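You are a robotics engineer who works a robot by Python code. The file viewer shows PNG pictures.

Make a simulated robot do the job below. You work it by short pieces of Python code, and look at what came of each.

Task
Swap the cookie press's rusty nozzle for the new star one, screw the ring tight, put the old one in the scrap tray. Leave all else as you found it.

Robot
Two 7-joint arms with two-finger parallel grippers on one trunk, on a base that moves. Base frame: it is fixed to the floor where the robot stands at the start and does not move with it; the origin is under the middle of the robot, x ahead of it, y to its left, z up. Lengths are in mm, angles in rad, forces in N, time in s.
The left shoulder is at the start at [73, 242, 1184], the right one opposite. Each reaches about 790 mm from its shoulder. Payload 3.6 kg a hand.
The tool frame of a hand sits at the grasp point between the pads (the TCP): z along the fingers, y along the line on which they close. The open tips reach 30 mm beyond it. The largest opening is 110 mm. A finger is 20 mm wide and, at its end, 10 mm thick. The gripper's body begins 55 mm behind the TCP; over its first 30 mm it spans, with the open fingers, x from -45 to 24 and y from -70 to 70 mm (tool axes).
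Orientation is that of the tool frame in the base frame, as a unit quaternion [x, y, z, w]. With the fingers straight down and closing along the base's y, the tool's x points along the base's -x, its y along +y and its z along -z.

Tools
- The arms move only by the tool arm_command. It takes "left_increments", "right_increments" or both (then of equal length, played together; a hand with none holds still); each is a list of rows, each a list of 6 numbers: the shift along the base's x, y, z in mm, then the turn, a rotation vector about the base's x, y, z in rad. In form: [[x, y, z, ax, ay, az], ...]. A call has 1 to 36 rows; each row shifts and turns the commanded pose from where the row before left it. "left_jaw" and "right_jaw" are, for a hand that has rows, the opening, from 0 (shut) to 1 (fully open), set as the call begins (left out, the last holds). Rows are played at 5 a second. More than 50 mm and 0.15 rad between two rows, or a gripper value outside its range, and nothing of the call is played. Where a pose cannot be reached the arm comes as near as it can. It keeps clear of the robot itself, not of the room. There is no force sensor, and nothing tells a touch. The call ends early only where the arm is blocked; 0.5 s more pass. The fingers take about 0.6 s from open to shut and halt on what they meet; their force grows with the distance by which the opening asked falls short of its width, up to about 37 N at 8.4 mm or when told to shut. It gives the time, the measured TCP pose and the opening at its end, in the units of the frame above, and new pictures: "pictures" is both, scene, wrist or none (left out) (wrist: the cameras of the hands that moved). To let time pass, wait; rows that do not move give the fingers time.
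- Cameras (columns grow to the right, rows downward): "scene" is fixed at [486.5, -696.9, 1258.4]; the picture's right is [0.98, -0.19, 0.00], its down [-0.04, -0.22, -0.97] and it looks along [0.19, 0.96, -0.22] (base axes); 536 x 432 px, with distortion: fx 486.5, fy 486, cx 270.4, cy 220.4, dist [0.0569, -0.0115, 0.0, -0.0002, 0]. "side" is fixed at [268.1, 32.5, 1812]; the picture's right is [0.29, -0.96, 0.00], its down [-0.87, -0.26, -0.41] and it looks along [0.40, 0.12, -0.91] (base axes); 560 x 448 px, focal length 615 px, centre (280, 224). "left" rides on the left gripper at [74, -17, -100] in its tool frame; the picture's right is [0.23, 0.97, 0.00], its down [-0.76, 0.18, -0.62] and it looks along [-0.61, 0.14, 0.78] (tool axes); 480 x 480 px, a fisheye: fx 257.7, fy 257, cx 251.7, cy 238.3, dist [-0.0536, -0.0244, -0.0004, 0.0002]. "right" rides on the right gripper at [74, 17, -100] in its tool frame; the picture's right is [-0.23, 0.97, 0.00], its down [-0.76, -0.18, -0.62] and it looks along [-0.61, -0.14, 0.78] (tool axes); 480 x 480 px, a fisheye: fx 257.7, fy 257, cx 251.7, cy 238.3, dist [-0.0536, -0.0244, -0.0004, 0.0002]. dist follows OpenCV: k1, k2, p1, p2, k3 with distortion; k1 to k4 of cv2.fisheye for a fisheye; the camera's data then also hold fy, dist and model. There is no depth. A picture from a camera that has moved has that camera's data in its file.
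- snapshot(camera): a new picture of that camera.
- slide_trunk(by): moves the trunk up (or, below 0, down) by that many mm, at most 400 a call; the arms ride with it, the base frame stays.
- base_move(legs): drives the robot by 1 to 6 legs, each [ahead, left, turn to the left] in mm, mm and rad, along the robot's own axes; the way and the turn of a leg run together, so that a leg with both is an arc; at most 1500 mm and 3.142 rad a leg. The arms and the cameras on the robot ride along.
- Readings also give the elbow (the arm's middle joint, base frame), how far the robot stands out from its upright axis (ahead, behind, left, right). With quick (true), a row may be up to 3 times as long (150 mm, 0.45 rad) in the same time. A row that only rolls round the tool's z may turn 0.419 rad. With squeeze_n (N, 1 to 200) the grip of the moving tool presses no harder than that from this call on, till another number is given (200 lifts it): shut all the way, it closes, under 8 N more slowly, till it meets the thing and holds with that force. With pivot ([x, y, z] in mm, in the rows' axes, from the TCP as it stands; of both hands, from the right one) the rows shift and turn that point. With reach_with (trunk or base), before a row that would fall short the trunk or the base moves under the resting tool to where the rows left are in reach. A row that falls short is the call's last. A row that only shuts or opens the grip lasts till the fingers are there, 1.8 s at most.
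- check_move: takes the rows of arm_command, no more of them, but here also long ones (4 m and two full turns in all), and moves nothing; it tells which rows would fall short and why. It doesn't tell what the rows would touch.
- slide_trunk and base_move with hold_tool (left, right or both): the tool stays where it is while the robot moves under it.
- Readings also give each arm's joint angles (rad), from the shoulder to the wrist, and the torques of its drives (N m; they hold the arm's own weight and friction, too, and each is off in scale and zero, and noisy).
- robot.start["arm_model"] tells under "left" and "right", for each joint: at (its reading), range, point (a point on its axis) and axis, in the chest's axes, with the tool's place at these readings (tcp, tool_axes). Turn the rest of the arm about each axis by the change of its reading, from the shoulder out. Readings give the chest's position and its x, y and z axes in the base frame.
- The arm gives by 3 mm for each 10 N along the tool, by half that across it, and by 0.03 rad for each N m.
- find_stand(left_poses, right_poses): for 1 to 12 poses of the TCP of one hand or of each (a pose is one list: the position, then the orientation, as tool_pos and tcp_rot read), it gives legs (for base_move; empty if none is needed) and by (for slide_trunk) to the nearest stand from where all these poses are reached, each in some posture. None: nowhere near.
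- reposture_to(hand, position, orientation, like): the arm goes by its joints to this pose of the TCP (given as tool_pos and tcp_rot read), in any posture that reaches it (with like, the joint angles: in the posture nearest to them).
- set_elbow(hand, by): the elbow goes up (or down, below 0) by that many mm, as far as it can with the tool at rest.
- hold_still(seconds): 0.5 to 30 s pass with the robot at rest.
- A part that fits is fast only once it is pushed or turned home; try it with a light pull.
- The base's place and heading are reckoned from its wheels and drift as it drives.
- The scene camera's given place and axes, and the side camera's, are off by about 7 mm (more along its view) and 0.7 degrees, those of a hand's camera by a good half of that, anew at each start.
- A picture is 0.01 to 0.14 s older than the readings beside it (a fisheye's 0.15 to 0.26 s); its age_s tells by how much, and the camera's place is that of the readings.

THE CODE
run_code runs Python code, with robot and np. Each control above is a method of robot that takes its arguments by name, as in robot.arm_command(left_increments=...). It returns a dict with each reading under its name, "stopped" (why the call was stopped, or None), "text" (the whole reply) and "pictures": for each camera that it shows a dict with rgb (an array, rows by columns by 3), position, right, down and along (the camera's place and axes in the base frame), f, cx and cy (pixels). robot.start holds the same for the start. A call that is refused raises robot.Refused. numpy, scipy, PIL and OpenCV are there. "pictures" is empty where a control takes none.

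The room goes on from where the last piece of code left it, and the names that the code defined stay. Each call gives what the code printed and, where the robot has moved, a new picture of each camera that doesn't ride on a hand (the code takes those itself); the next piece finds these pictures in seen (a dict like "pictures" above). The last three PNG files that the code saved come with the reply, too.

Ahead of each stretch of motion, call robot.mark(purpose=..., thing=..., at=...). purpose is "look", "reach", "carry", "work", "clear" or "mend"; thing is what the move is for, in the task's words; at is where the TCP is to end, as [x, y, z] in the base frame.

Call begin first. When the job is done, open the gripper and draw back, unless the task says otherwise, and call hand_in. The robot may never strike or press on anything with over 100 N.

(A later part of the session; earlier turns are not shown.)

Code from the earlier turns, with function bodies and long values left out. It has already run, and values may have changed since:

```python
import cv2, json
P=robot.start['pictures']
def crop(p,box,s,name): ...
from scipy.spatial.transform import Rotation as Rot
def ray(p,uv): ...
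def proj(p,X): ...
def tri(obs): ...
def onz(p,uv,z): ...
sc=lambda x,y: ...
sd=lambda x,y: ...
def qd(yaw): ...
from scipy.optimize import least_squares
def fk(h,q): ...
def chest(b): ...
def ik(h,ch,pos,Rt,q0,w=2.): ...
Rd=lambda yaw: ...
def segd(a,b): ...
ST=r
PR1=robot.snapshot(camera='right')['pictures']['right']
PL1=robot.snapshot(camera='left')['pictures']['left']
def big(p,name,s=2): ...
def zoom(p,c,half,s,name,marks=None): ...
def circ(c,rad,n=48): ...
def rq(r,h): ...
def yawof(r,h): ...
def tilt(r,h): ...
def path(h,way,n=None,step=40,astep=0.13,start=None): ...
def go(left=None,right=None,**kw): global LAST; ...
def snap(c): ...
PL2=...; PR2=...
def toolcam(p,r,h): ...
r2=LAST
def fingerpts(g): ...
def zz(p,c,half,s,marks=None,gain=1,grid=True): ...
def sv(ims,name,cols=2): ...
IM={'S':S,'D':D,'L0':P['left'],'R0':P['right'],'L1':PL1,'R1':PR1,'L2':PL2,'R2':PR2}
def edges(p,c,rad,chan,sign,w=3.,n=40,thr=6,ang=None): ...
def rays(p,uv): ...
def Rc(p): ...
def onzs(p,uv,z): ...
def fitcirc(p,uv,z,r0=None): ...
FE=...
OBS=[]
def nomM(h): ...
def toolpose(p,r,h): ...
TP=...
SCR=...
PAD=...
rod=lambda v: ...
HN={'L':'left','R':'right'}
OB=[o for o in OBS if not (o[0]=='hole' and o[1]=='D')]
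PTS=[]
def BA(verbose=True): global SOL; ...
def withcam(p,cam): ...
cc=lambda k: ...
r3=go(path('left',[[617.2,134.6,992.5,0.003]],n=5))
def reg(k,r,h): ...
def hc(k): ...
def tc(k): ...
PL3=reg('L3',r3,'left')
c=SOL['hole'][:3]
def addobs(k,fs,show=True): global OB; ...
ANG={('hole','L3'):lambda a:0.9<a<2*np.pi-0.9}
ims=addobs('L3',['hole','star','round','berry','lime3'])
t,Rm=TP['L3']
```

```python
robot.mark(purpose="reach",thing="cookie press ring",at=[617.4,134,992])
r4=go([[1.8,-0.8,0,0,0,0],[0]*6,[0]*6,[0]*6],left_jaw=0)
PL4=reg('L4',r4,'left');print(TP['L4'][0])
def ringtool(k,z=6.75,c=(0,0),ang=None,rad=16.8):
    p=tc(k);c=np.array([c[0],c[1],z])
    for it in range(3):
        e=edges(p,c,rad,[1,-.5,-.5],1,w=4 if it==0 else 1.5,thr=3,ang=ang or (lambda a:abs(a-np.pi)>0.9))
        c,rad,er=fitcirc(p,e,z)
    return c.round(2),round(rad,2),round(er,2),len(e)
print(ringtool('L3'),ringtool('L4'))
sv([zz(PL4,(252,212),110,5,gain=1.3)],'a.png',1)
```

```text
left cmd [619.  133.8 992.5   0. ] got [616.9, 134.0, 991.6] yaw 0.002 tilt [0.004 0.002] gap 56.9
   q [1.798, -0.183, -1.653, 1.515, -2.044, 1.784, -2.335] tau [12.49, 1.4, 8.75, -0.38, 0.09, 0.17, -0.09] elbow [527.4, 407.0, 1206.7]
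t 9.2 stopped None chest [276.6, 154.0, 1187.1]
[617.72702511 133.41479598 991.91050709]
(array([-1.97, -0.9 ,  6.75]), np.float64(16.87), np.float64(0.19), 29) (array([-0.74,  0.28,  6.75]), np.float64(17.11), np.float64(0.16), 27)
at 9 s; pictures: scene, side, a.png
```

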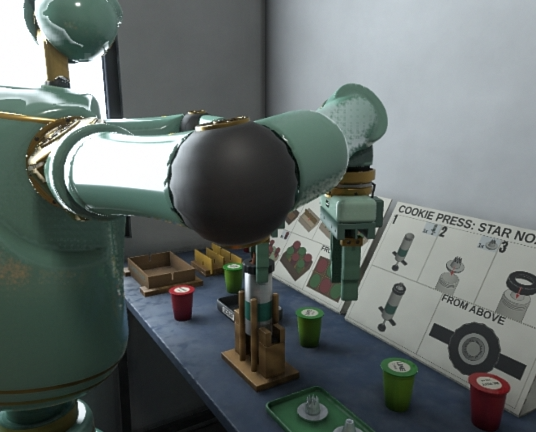

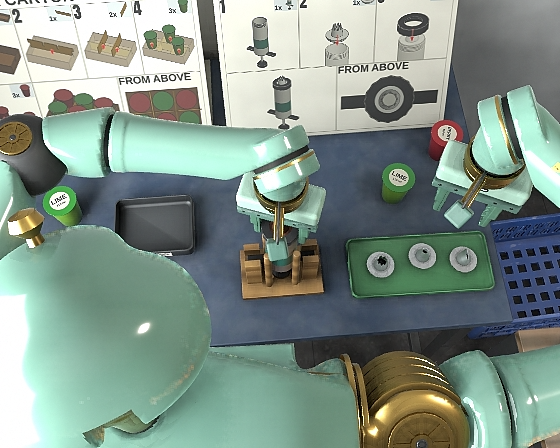

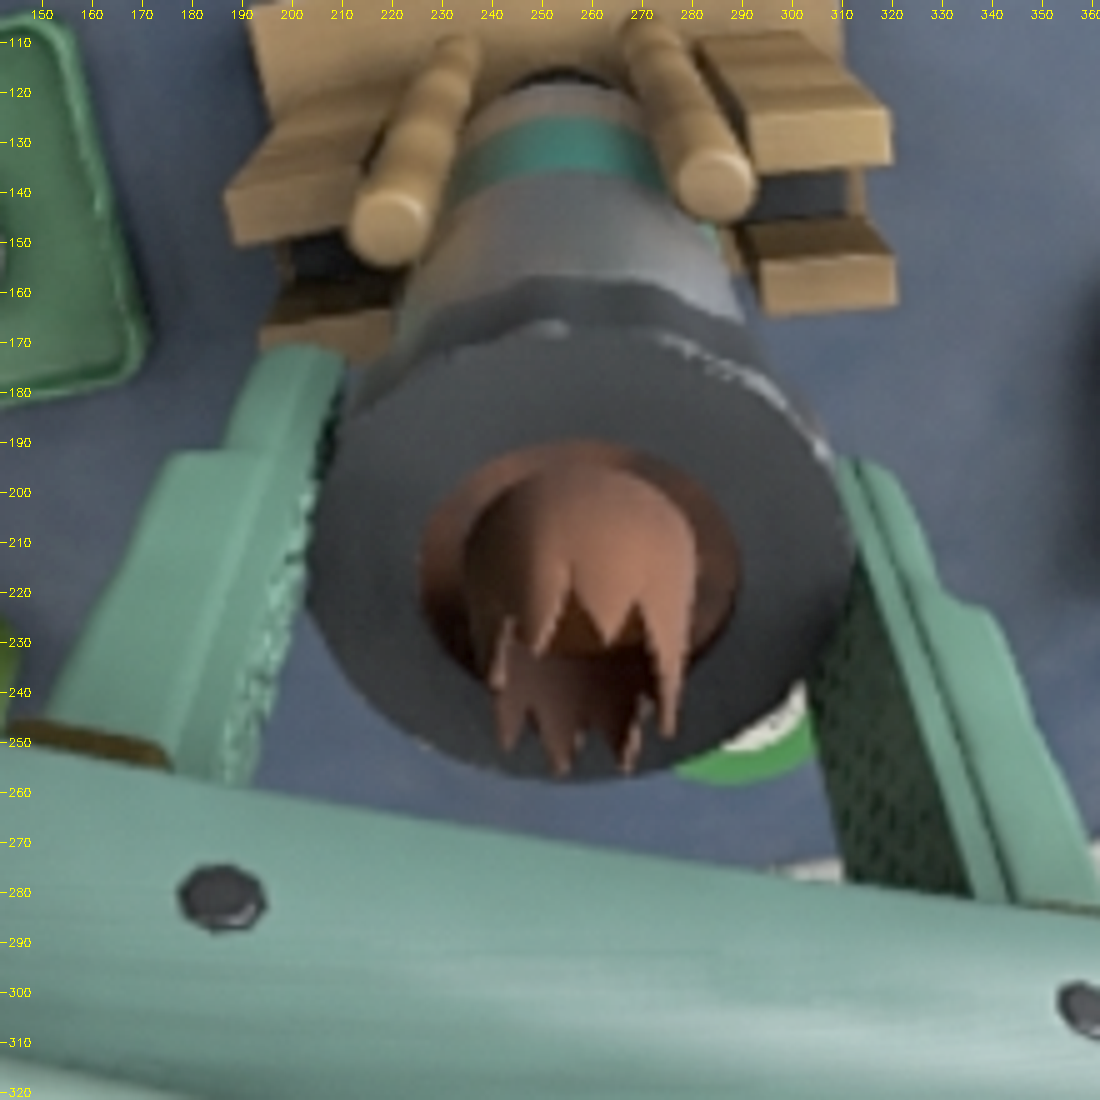

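```python
robot.mark(purpose="work",thing="cookie press ring",at=[617.4,134,992.3])
r5=go([[0,0,.08,0,0,.1],[0,0,.1,0,0,.15],[0,0,.12,0,0,.2]])
PL5=reg('L5',r5,'left');print(TP['L5'][0],ringtool('L5'))
sv([zz(PL5,(252,192),130,4,gain=1.3)],'a.png',1)
def scn(): return snap('scene')
S5=scn()
sv([zz(seen['scene'],(260,315),80,4),zz(S5,(260,315),80,4)],'b.png')
```

```text
left cmd [619.   133.8  992.8    0.45] got [616.9, 133.1, 993.4] yaw 0.45 tilt [-0.0024  0.0015] gap 56.9
   q [1.772, -0.185, -1.628, 1.508, -2.089, 1.826, -1.909] tau [12.41, -0.12, 9.19, 0.1, 0.03, -0.23, -0.09] elbow [528.7, 405.3, 1201.1]
t 10.3 stopped None chest [276.6, 154.1, 1187.1]
[617.53859727 132.43479479 993.47095826] (array([-1.08,  0.31,  6.75]), np.float64(17.33), np.float64(0.1), 27)
at 10 s; pictures: scene, side, a.png, b.png
```

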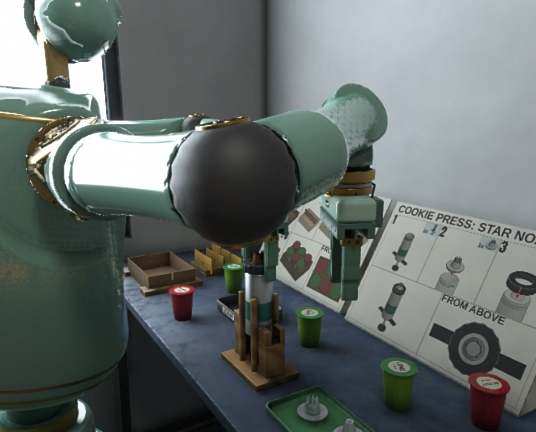

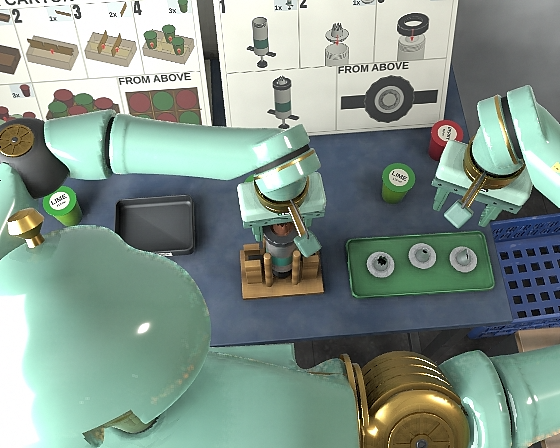

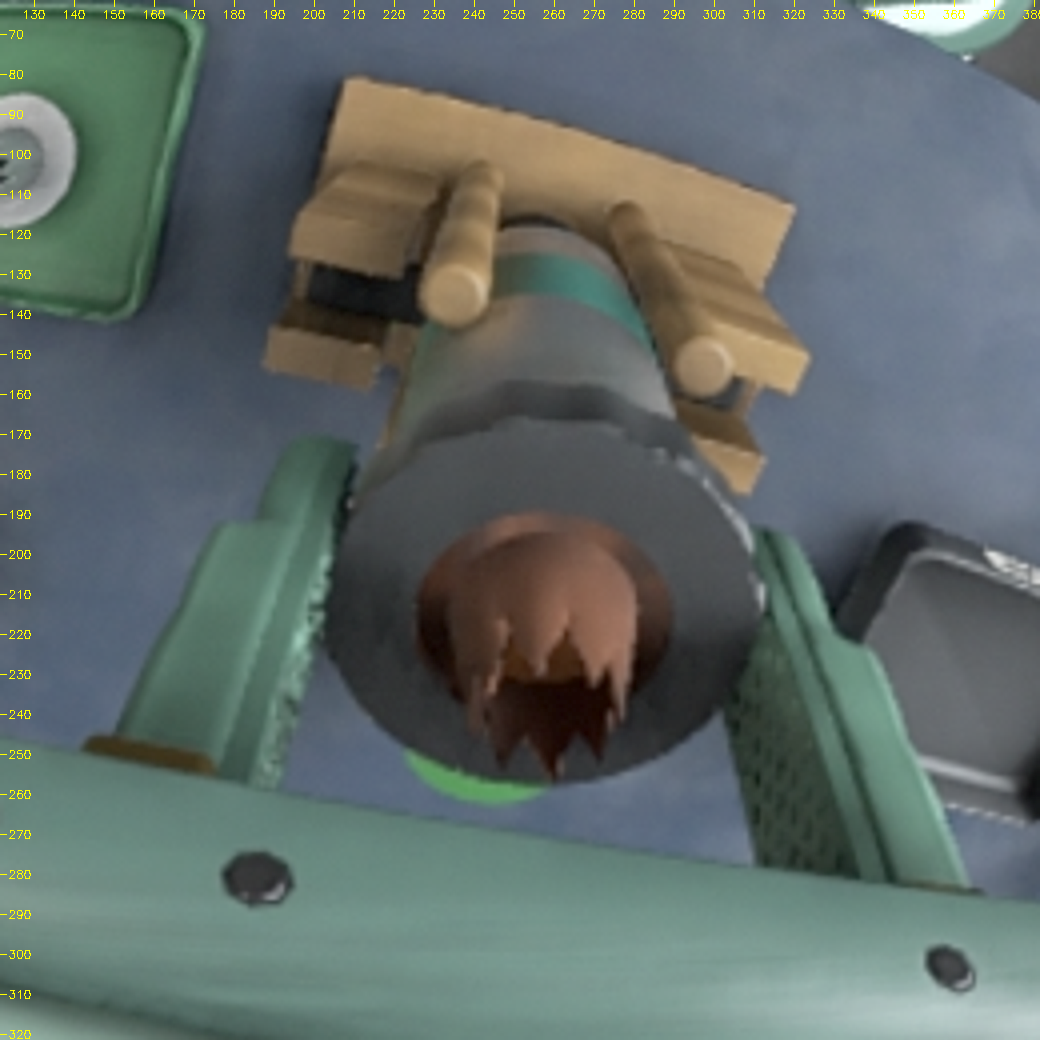

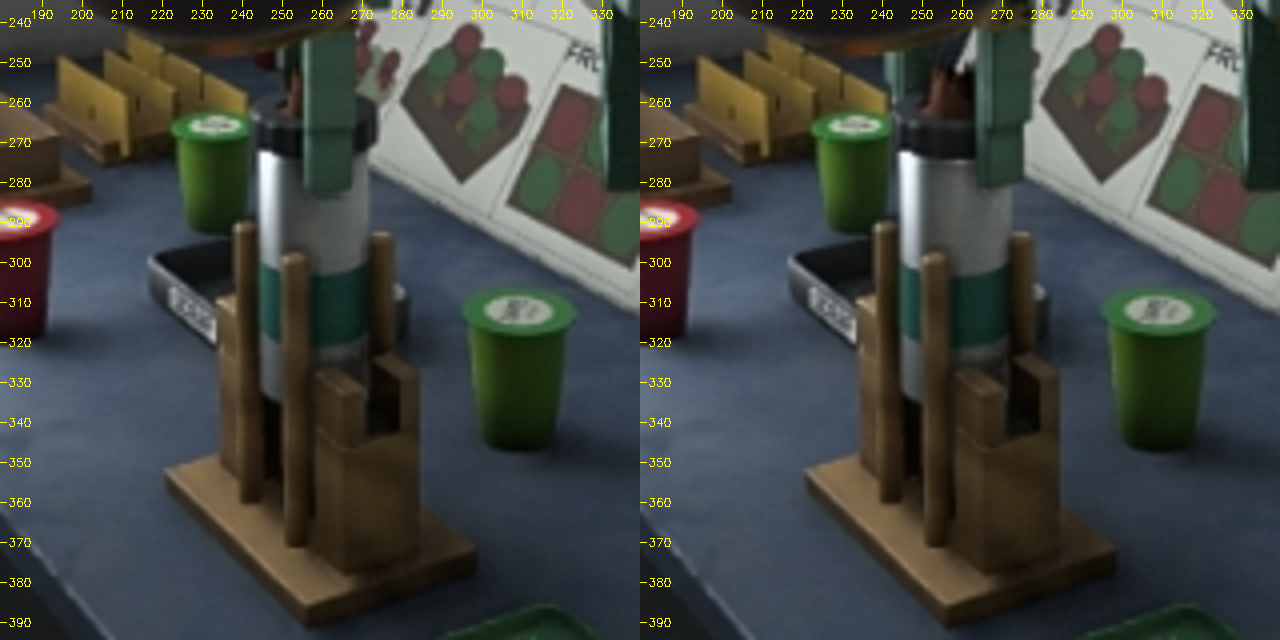

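```python
def spin(a,rise,mx=0.38):
    n=int(np.ceil(abs(a)/mx+0.9));w=np.ones(n);w[0]=.6;w[-1]=.5;w/=w.sum()
    return [[0,0,float(rise*x),0,0,float(a*x)] for x in w]
S0=P['scene']
def vshift(A,B,box=(257,296,268,326)):
    x0,y0,x1,y1=box
    f=lambda p:(lambda a:(a[...,1]-a[...,0])/(a.sum(2)+30))(p['rgb'].astype(float))[:,x0:x1].mean(1)
    a,b=f(A),f(B);ys=np.arange(y0,y1);ds=np.arange(-6,6,.05)
    e=[np.var(np.interp(ys-d,np.arange(len(b)),b)-a[ys]) for d in ds]
    return round(float(ds[np.argmin(e)]*1.86),2)
robot.mark(purpose="work",thing="cookie press ring",at=[617.4,134,995])
r6=go(spin(2.7,2.2))
PL6=reg('L6',r6,'left');print(TP['L6'][0],ringtool('L6'))
S6=scn();print('barrel lift mm',vshift(S0,S5),vshift(S0,S6))
sv([zz(PL6,(252,192),130,4,gain=1.3)],'a.png',1)
sv([zz(S0,(260,285),45,7),zz(S6,(260,285),45,7)],'b.png')
```

```text
left cmd [619.   133.8  995.     3.15] got [616.7, 133.3, 995.4] yaw -3.128 tilt [-0.008  -0.0021] gap 56.8
   q [1.581, -0.188, -1.44, 1.513, -2.445, 2.129, 0.627] tau [13.49, -0.64, 9.92, 0.64, -0.88, -0.38, -0.04] elbow [521.2, 406.6, 1145.6]
t 12.5 stopped None chest [275.5, 154.3, 1186.1]
[616.20889657 132.63415285 995.18418523] (array([-0.43,  0.25,  6.75]), np.float64(16.94), np.float64(0.17), 27)
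barrel lift mm -0.56 0.65
at 12 s; pictures: scene, side, a.png, b.png
```

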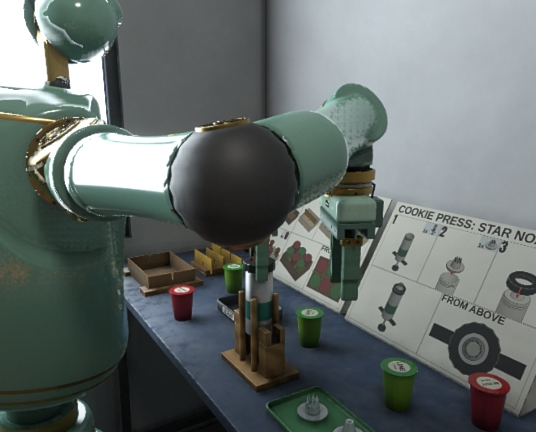

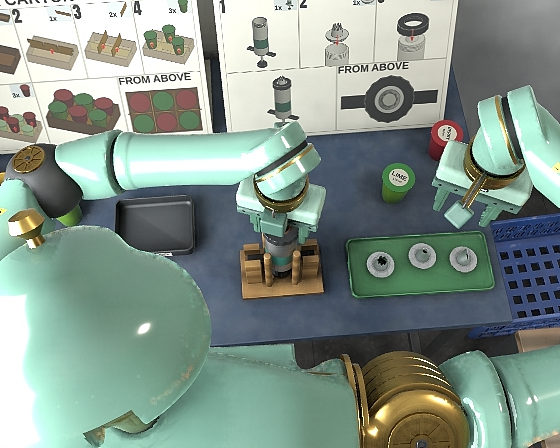

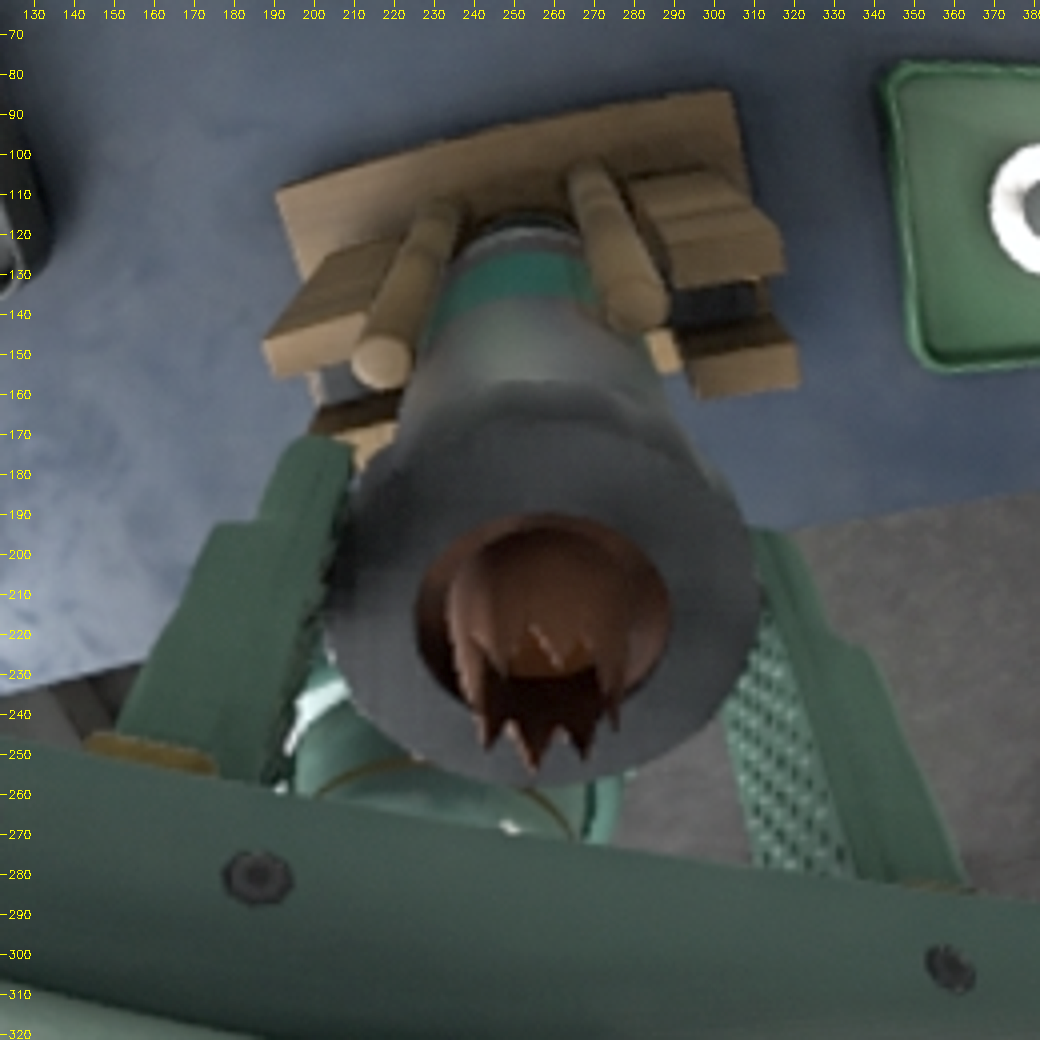

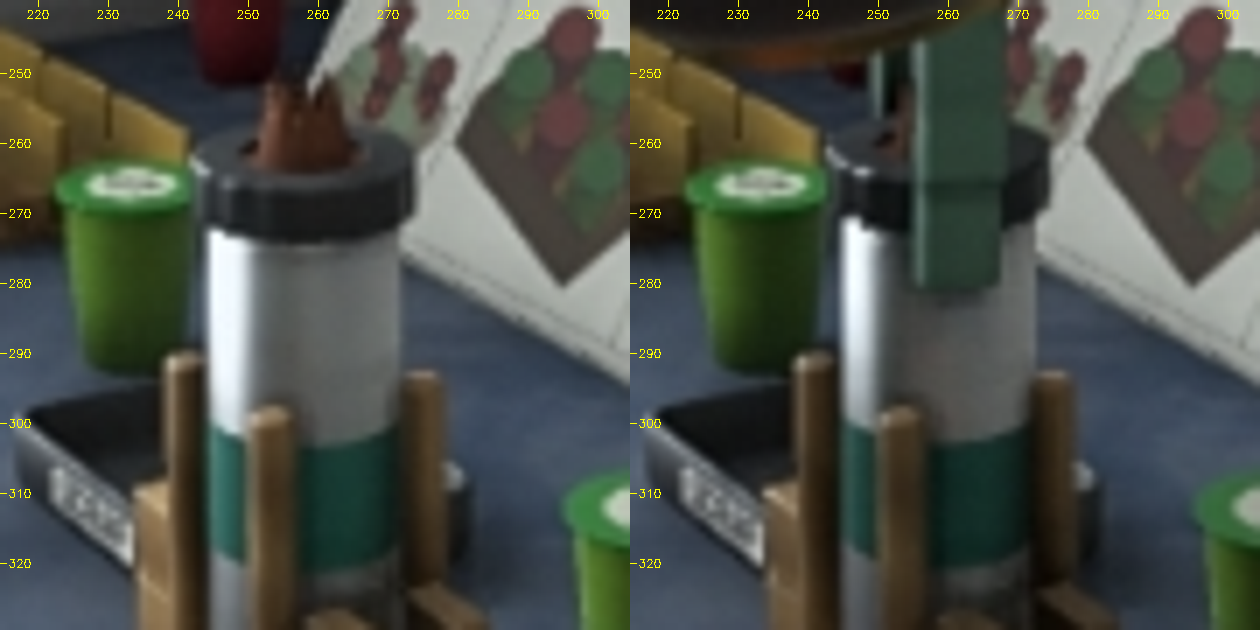

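```python
for a in (2.2,2.4,2.6,2.8,3.0):
    print(a,robot.check_move(left_increments=spin(a,2))['text'])
```

```text
2.2 every row is in reach
2.4 every row is in reach
2.6 every row is in reach
2.8 left hand would fall short: row 9 (row 9: joint 5, 7 at its end (1 is at the shoulder); short by 2.0 mm and 0.14 rad; another posture of the arm reaches the last pose; with reach_with the robot looks for a place from which the rows are in reach)
3.0 left hand would fall short: row 8, 9 (row 8: joint 5, 7 at its end (1 is at the shoulder); short by 2.0 mm and 0.157 rad; another posture of the arm reaches the last pose; with reach_with the robot looks for a place from which the rows are in reach)
at 12 s; pictures: scene, side
```

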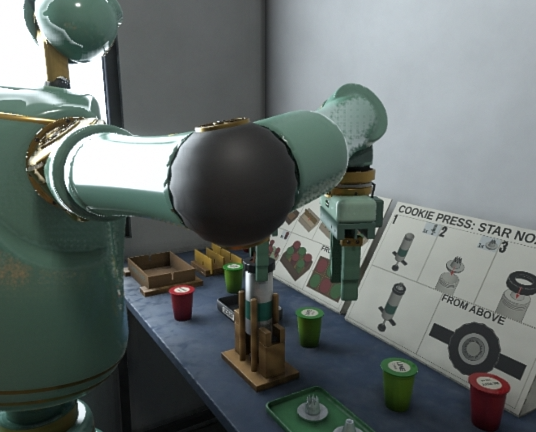

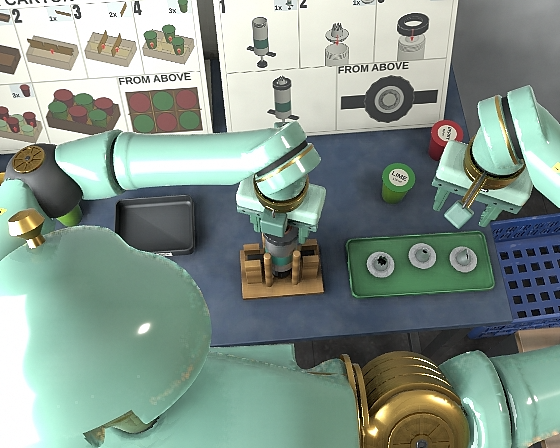

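```python
robot.mark(purpose="work",thing="cookie press ring",at=[617.4,134,998])
r7=go(spin(2.4,2.6))
PL7=reg('L7',r7,'left');print(TP['L7'][0],ringtool('L7'))
S7=scn();print('barrel lift mm',vshift(S0,S7))
sv([zz(PL7,(252,192),130,4,gain=1.3)],'a.png',1)
sv([zz(S0,(260,285),45,7),zz(S7,(260,285),45,7)],'b.png')
```

```text
left cmd [619.   133.8  997.6    5.55] got [616.8, 134.1, 996.9] yaw -0.73 tilt [-0.0066 -0.006 ] gap 56.8
   q [1.513, -0.197, -1.368, 1.511, -2.59, 2.25, 2.937] tau [14.12, -3.91, 9.06, 1.34, -0.21, 0.07, -0.12] elbow [522.5, 401.3, 1128.8]
t 14.6 stopped None chest [275.6, 154.3, 1186.3]
[617.00551316 133.79510867 997.8052885 ] (array([-0.49,  0.29,  6.75]), np.float64(16.97), np.float64(0.17), 23)
barrel lift mm 2.05
at 15 s; pictures: scene, side, a.png, b.png
```

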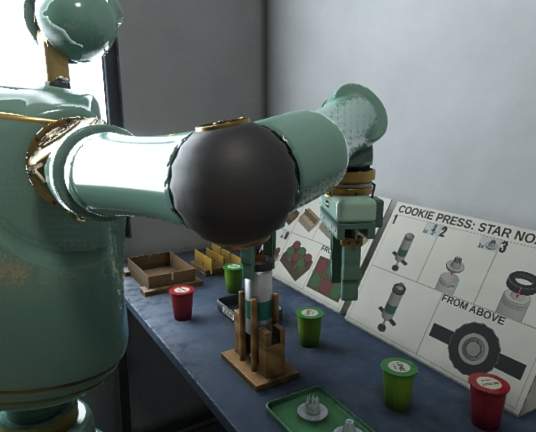

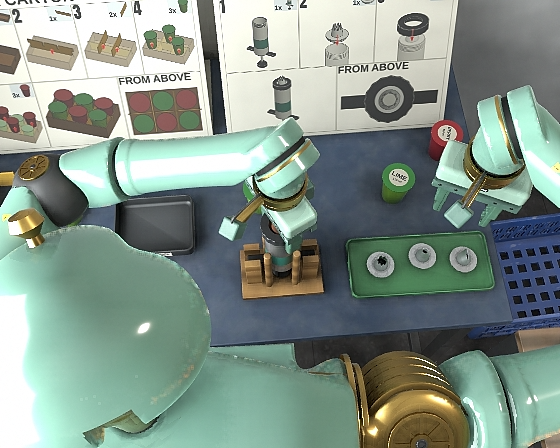

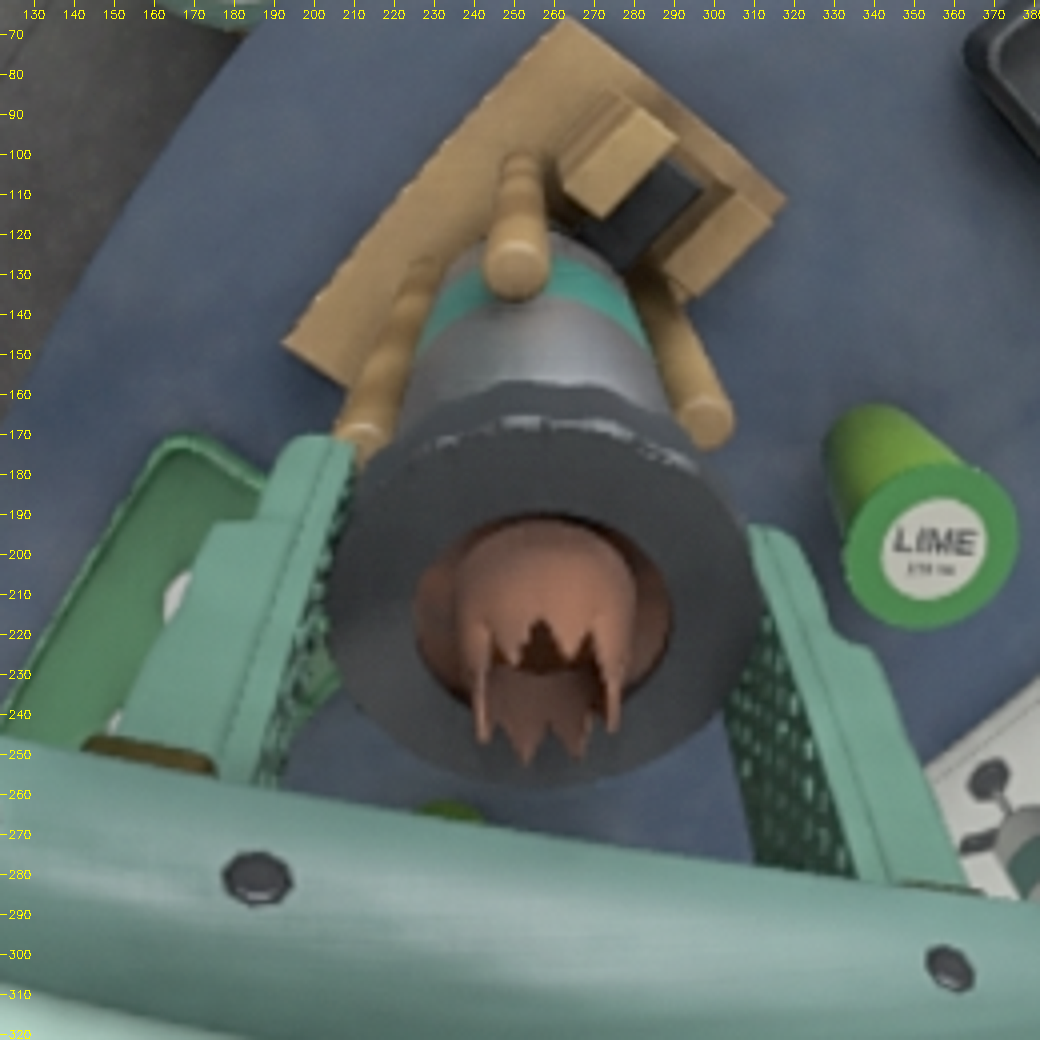

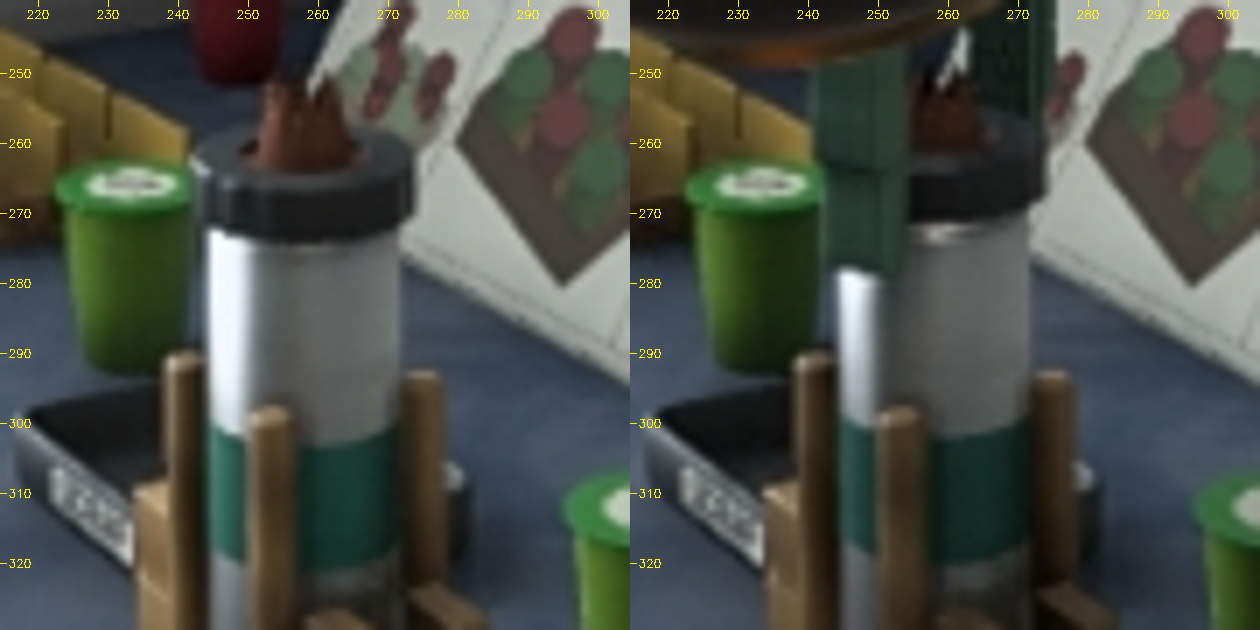

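```python
robot.mark(purpose="work",thing="cookie press ring",at=[617.4,134,995.5])
go([[0,0,-2.1,0,0,0]])
r8=go([[0]*6]+spin(-5.498,0,mx=0.41),left_jaw=0.7)
PL8=reg('L8',r8,'left');print(TP['L8'][0],ringtool('L8'))
S8=scn();print('barrel lift mm',vshift(S0,S8))
sv([zz(PL8,(252,192),130,4,gain=1.3)],'a.png',1)
```

```text
left cmd [619.   133.8  995.5    5.55] got [616.0, 133.7, 995.9] yaw -0.73 tilt [-0.0026 -0.0012] gap 56.8
   q [1.511, -0.201, -1.374, 1.513, -2.595, 2.248, 2.941] tau [12.28, -2.84, 9.21, 1.15, -0.08, -0.11, 0.0] elbow [521.5, 400.3, 1128.7]
t 15.0 stopped None chest [275.6, 154.4, 1186.4]
left cmd [619.   133.8  995.5    0.06] got [616.0, 133.8, 996.1] yaw 0.048 tilt [-0.008   0.0018] gap 76.9
   q [1.965, -0.206, -1.787, 1.511, -1.77, 1.583, -2.238] tau [12.31, 2.86, 8.1, -1.02, 0.0, 0.11, 0.01] elbow [520.8, 400.0, 1249.8]
t 18.9 stopped None chest [276.0, 154.7, 1185.4]
[616.34470688 133.64669862 996.01595052] (array([-2.04, -0.1 ,  6.75]), np.float64(17.14), np.float64(0.25), 27)
barrel lift mm -0.28
at 19 s; pictures: scene, side, a.png
```

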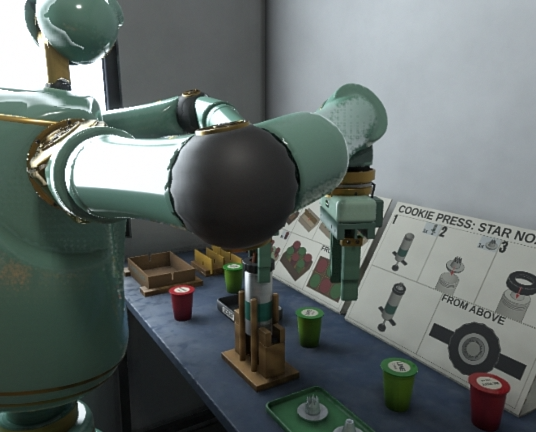

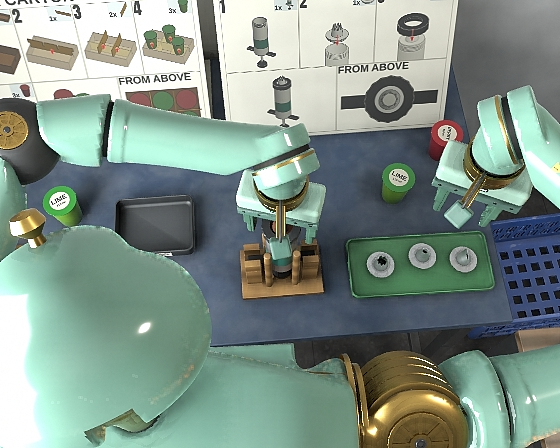

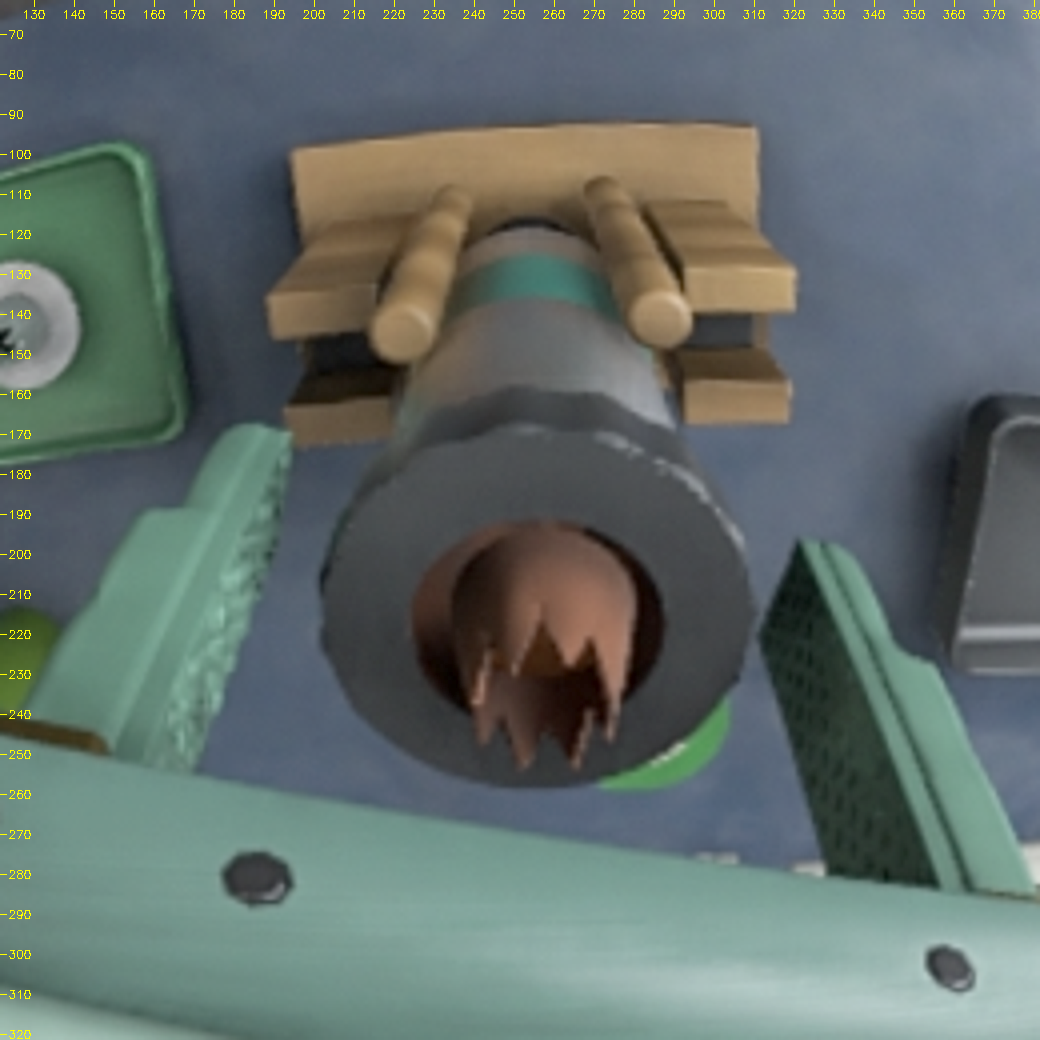

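```python
robot.mark(purpose="work",thing="cookie press ring",at=[617.4,134,999])
go([[1.2,0,0,0,0,0],[0]*6,[0]*6],left_jaw=0)
r9=go(spin(2.7,3.2))
PL9=reg('L9',r9,'left');print(TP['L9'][0],ringtool('L9'))
S9=scn();print('barrel lift mm',vshift(S0,S9))
sv([zz(PL9,(252,192),130,4,gain=1.3)],'a.png',1)
sv([zz(S0,(260,285),45,7),zz(S9,(260,285),45,7)],'b.png')
```

```text
left cmd [620.2  133.8  995.5    0.06] got [617.4, 132.5, 996.7] yaw 0.056 tilt [-0.002  -0.0001] gap 56.7
   q [1.967, -0.206, -1.787, 1.513, -1.772, 1.58, -2.231] tau [11.62, 2.8, 7.68, -1.16, -0.31, -0.12, -0.08] elbow [520.8, 400.0, 1249.8]
t 20.0 stopped None chest [275.7, 154.8, 1185.4]
left cmd [620.2  133.8  998.7    2.76] got [616.3, 134.1, 998.1] yaw 2.753 tilt [-0.0039  0.0008] gap 56.7
   q [1.817, -0.182, -1.639, 1.517, -2.032, 1.799, 0.407] tau [13.56, 2.28, 8.39, -0.86, -1.01, -0.05, -0.05] elbow [526.6, 406.2, 1210.2]
t 22.2 stopped None chest [276.2, 155.2, 1185.6]
[616.20239266 134.02369993 997.95700149] (array([-0.01,  0.01,  6.75]), np.float64(16.83), np.float64(0.15), 28)
barrel lift mm 0.09
at 22 s; pictures: scene, side, a.png, b.png
```

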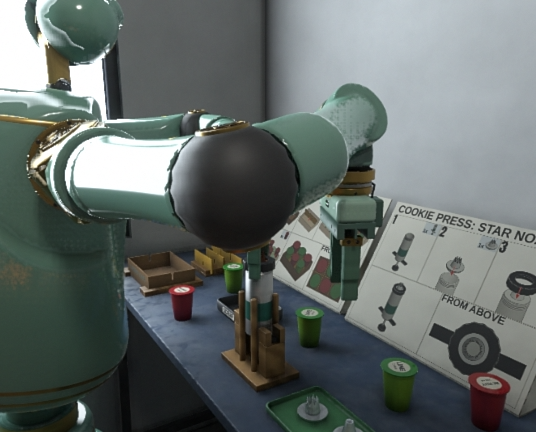

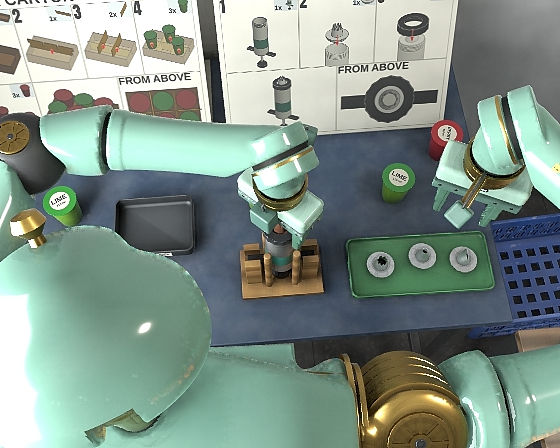

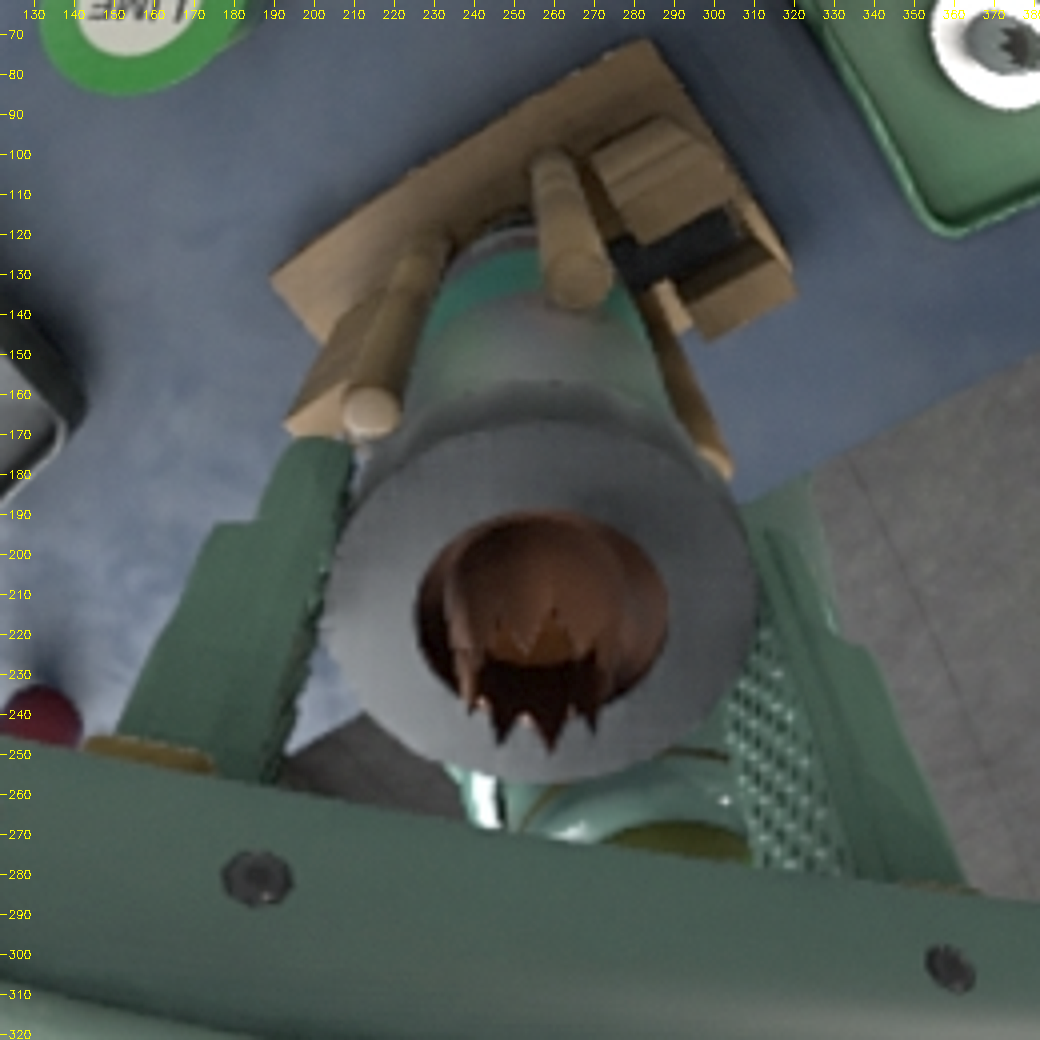

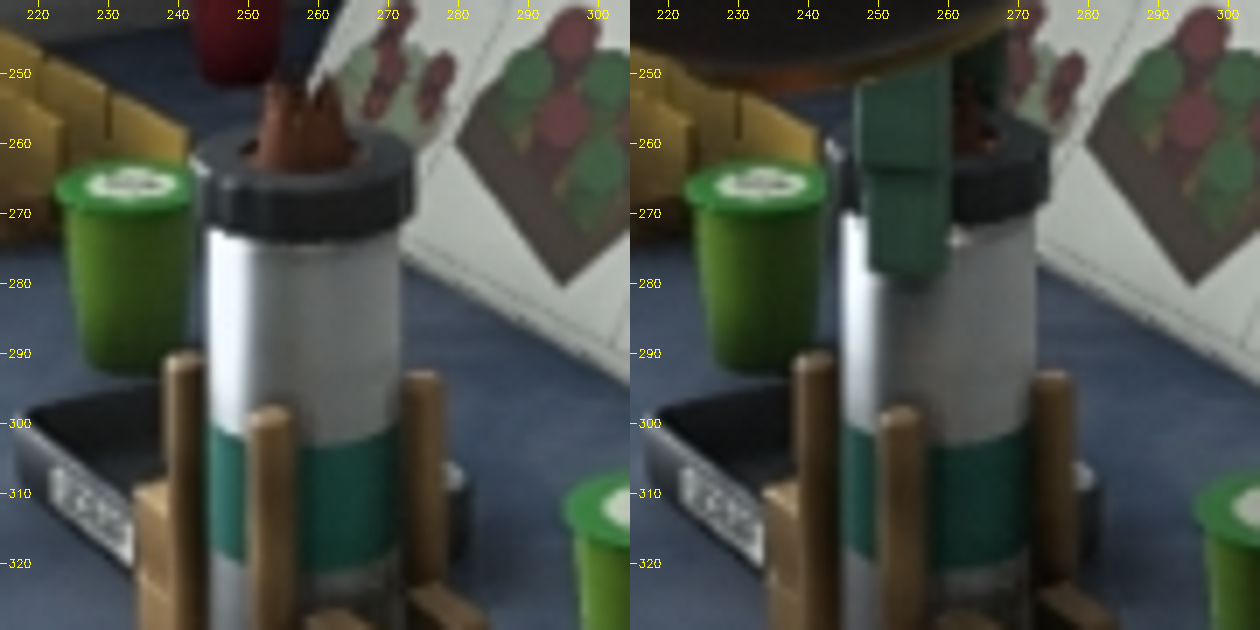

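```python
rows=spin(2.5,5.0)
t1=robot.check_move(left_increments=rows)['text'];print(t1)
if 'short' not in t1:
    robot.mark(purpose="work",thing="cookie press ring",at=[617.4,134,1003])
    r10=go(rows)
    PL10=reg('L10',r10,'left');print(TP['L10'][0],ringtool('L10'))
    S10=scn();print('barrel lift mm',vshift(S0,S10))
    sv([zz(PL10,(252,192),130,4,gain=1.3)],'a.png',1)
    sv([zz(S0,(260,285),45,7),zz(S10,(260,285),45,7)],'b.png')
```

```text
every row is in reach
left cmd [ 620.2   133.8  1003.7     5.26] got [617.4, 134.8, 1003.3] yaw -1.024 tilt [-0.0107  0.0014] gap 56.7
   q [1.574, -0.194, -1.405, 1.504, -2.485, 2.185, 2.69] tau [13.04, -0.91, 9.14, 0.65, -0.77, -0.55, -0.18] elbow [525.6, 404.6, 1147.3]
t 24.2 stopped None chest [275.4, 155.3, 1186.6]
[ 617.44610068  134.20776322 1003.62162197] (array([ 0.21, -0.01,  6.75]), np.float64(16.57), np.float64(0.25), 29)
barrel lift mm 4.84
at 24 s; pictures: scene, side, a.png, b.png
```

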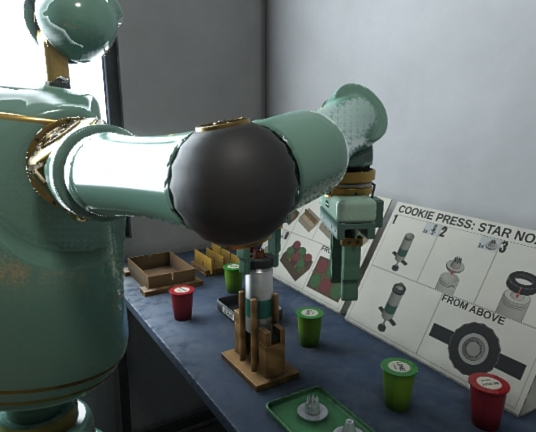

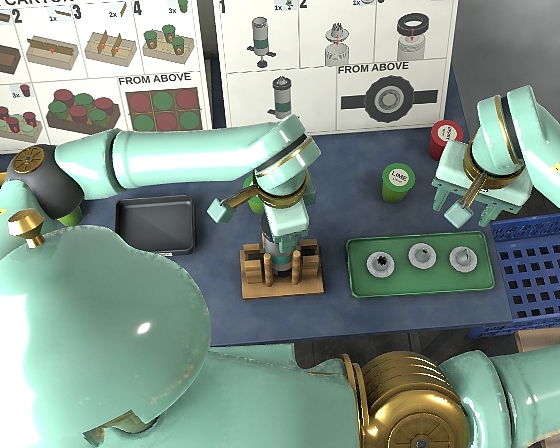

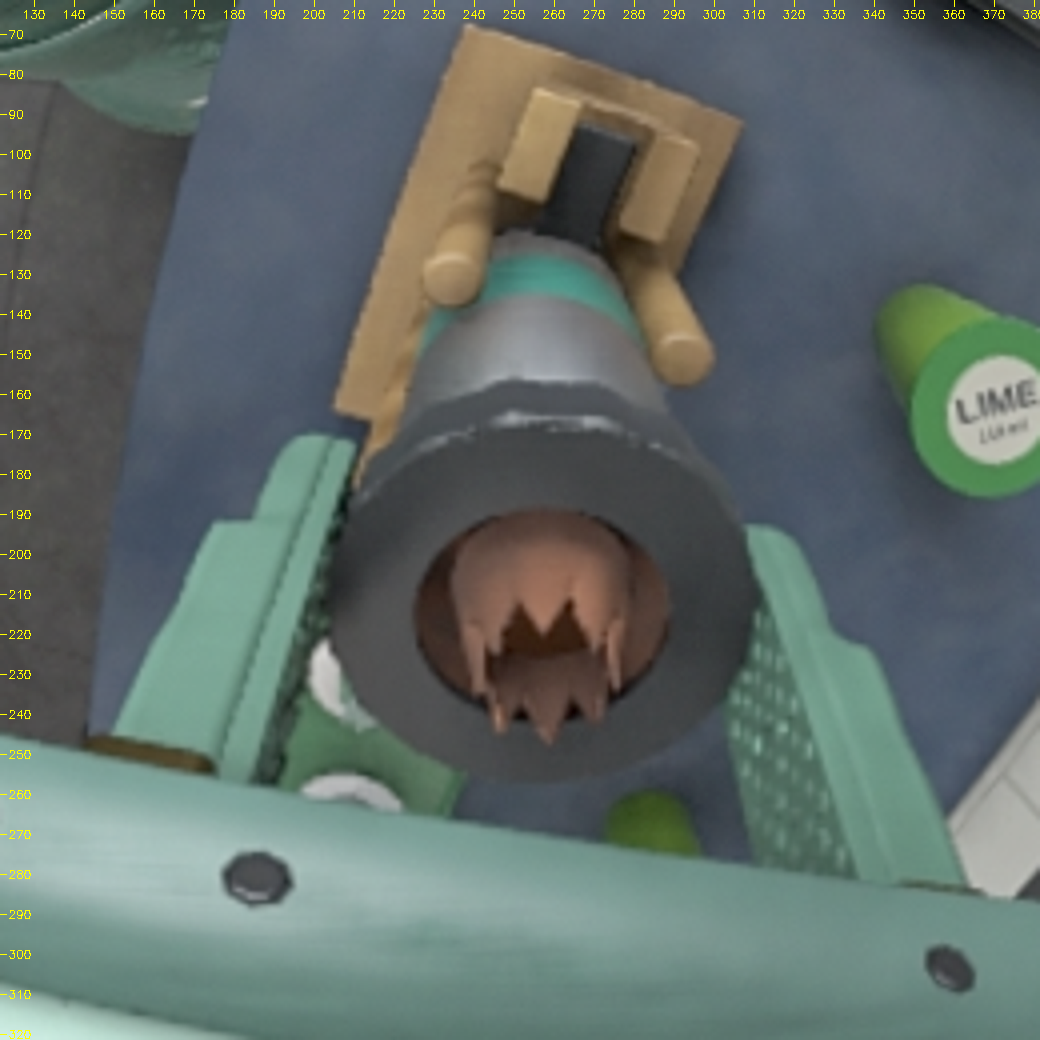

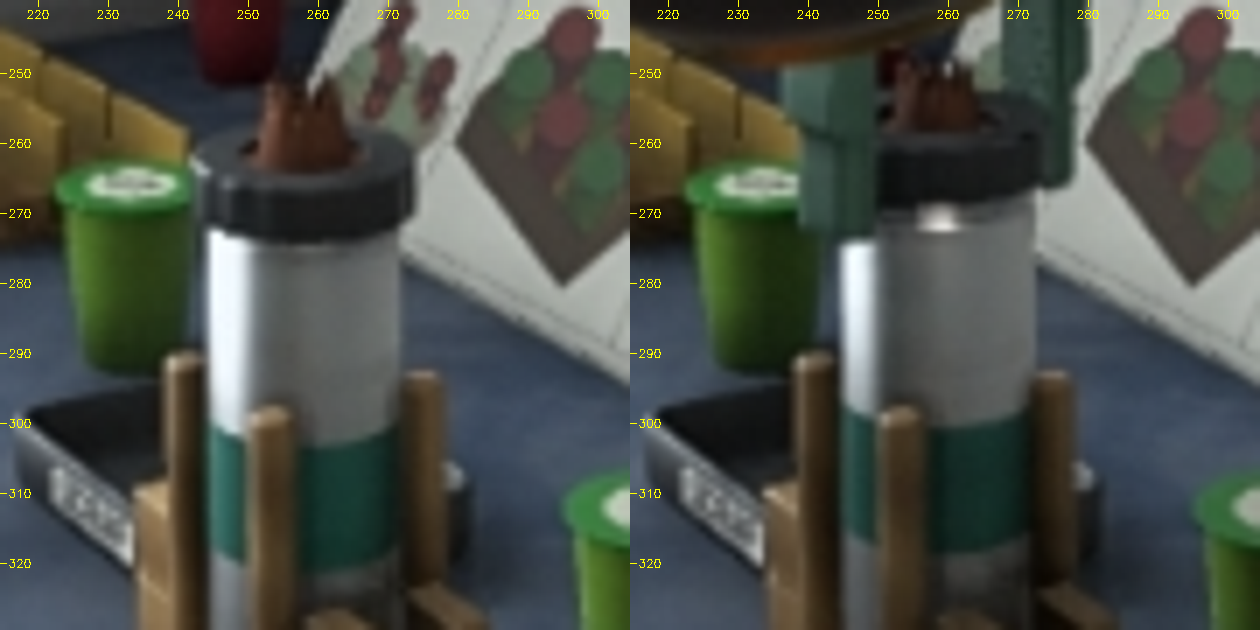

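```python
robot.mark(purpose="work",thing="cookie press ring",at=[617.4,134,998.8])
go([[0,0,-3.0,0,0,0],[0,0,-1.9,0,0,0]])
r11=go([[0]*6]+spin(-5.498,0,mx=0.41),left_jaw=0.7)
PL11=reg('L11',r11,'left');print(TP['L11'][0],ringtool('L11'))
S11=scn();print('barrel lift mm',vshift(S0,S11))
sv([zz(PL11,(252,192),130,4,gain=1.3)],'a.png',1)
sv([zz(S0,(260,285),45,7),zz(S11,(260,285),45,7)],'b.png')
```

```text
left cmd [620.2  133.8  998.8    5.26] got [618.0, 133.1, 1000.3] yaw -1.028 tilt [-0.0099 -0.0013] gap 56.7
   q [1.566, -0.192, -1.41, 1.506, -2.487, 2.178, 2.69] tau [12.74, -1.57, 8.61, 1.0, -0.72, -0.38, -0.02] elbow [524.6, 403.5, 1143.9]
t 24.8 stopped None chest [275.3, 155.3, 1186.6]
left cmd [620.2  133.8  998.8   -0.24] got [618.4, 133.1, 999.9] yaw -0.243 tilt [-0.0045 -0.0035] gap 76.6
   q [1.983, -0.206, -1.801, 1.511, -1.742, 1.56, -2.531] tau [12.27, 4.02, 7.97, -1.36, -0.17, 0.09, -0.04] elbow [521.8, 400.7, 1255.8]
t 28.7 stopped None chest [276.8, 154.9, 1186.7]
[ 618.04407722  133.59963074 1000.02214481] (array([ 1.21, -0.14,  6.75]), np.float64(16.65), np.float64(0.21), 26)
barrel lift mm -0.09
at 29 s; pictures: scene, side, a.png, b.png
```

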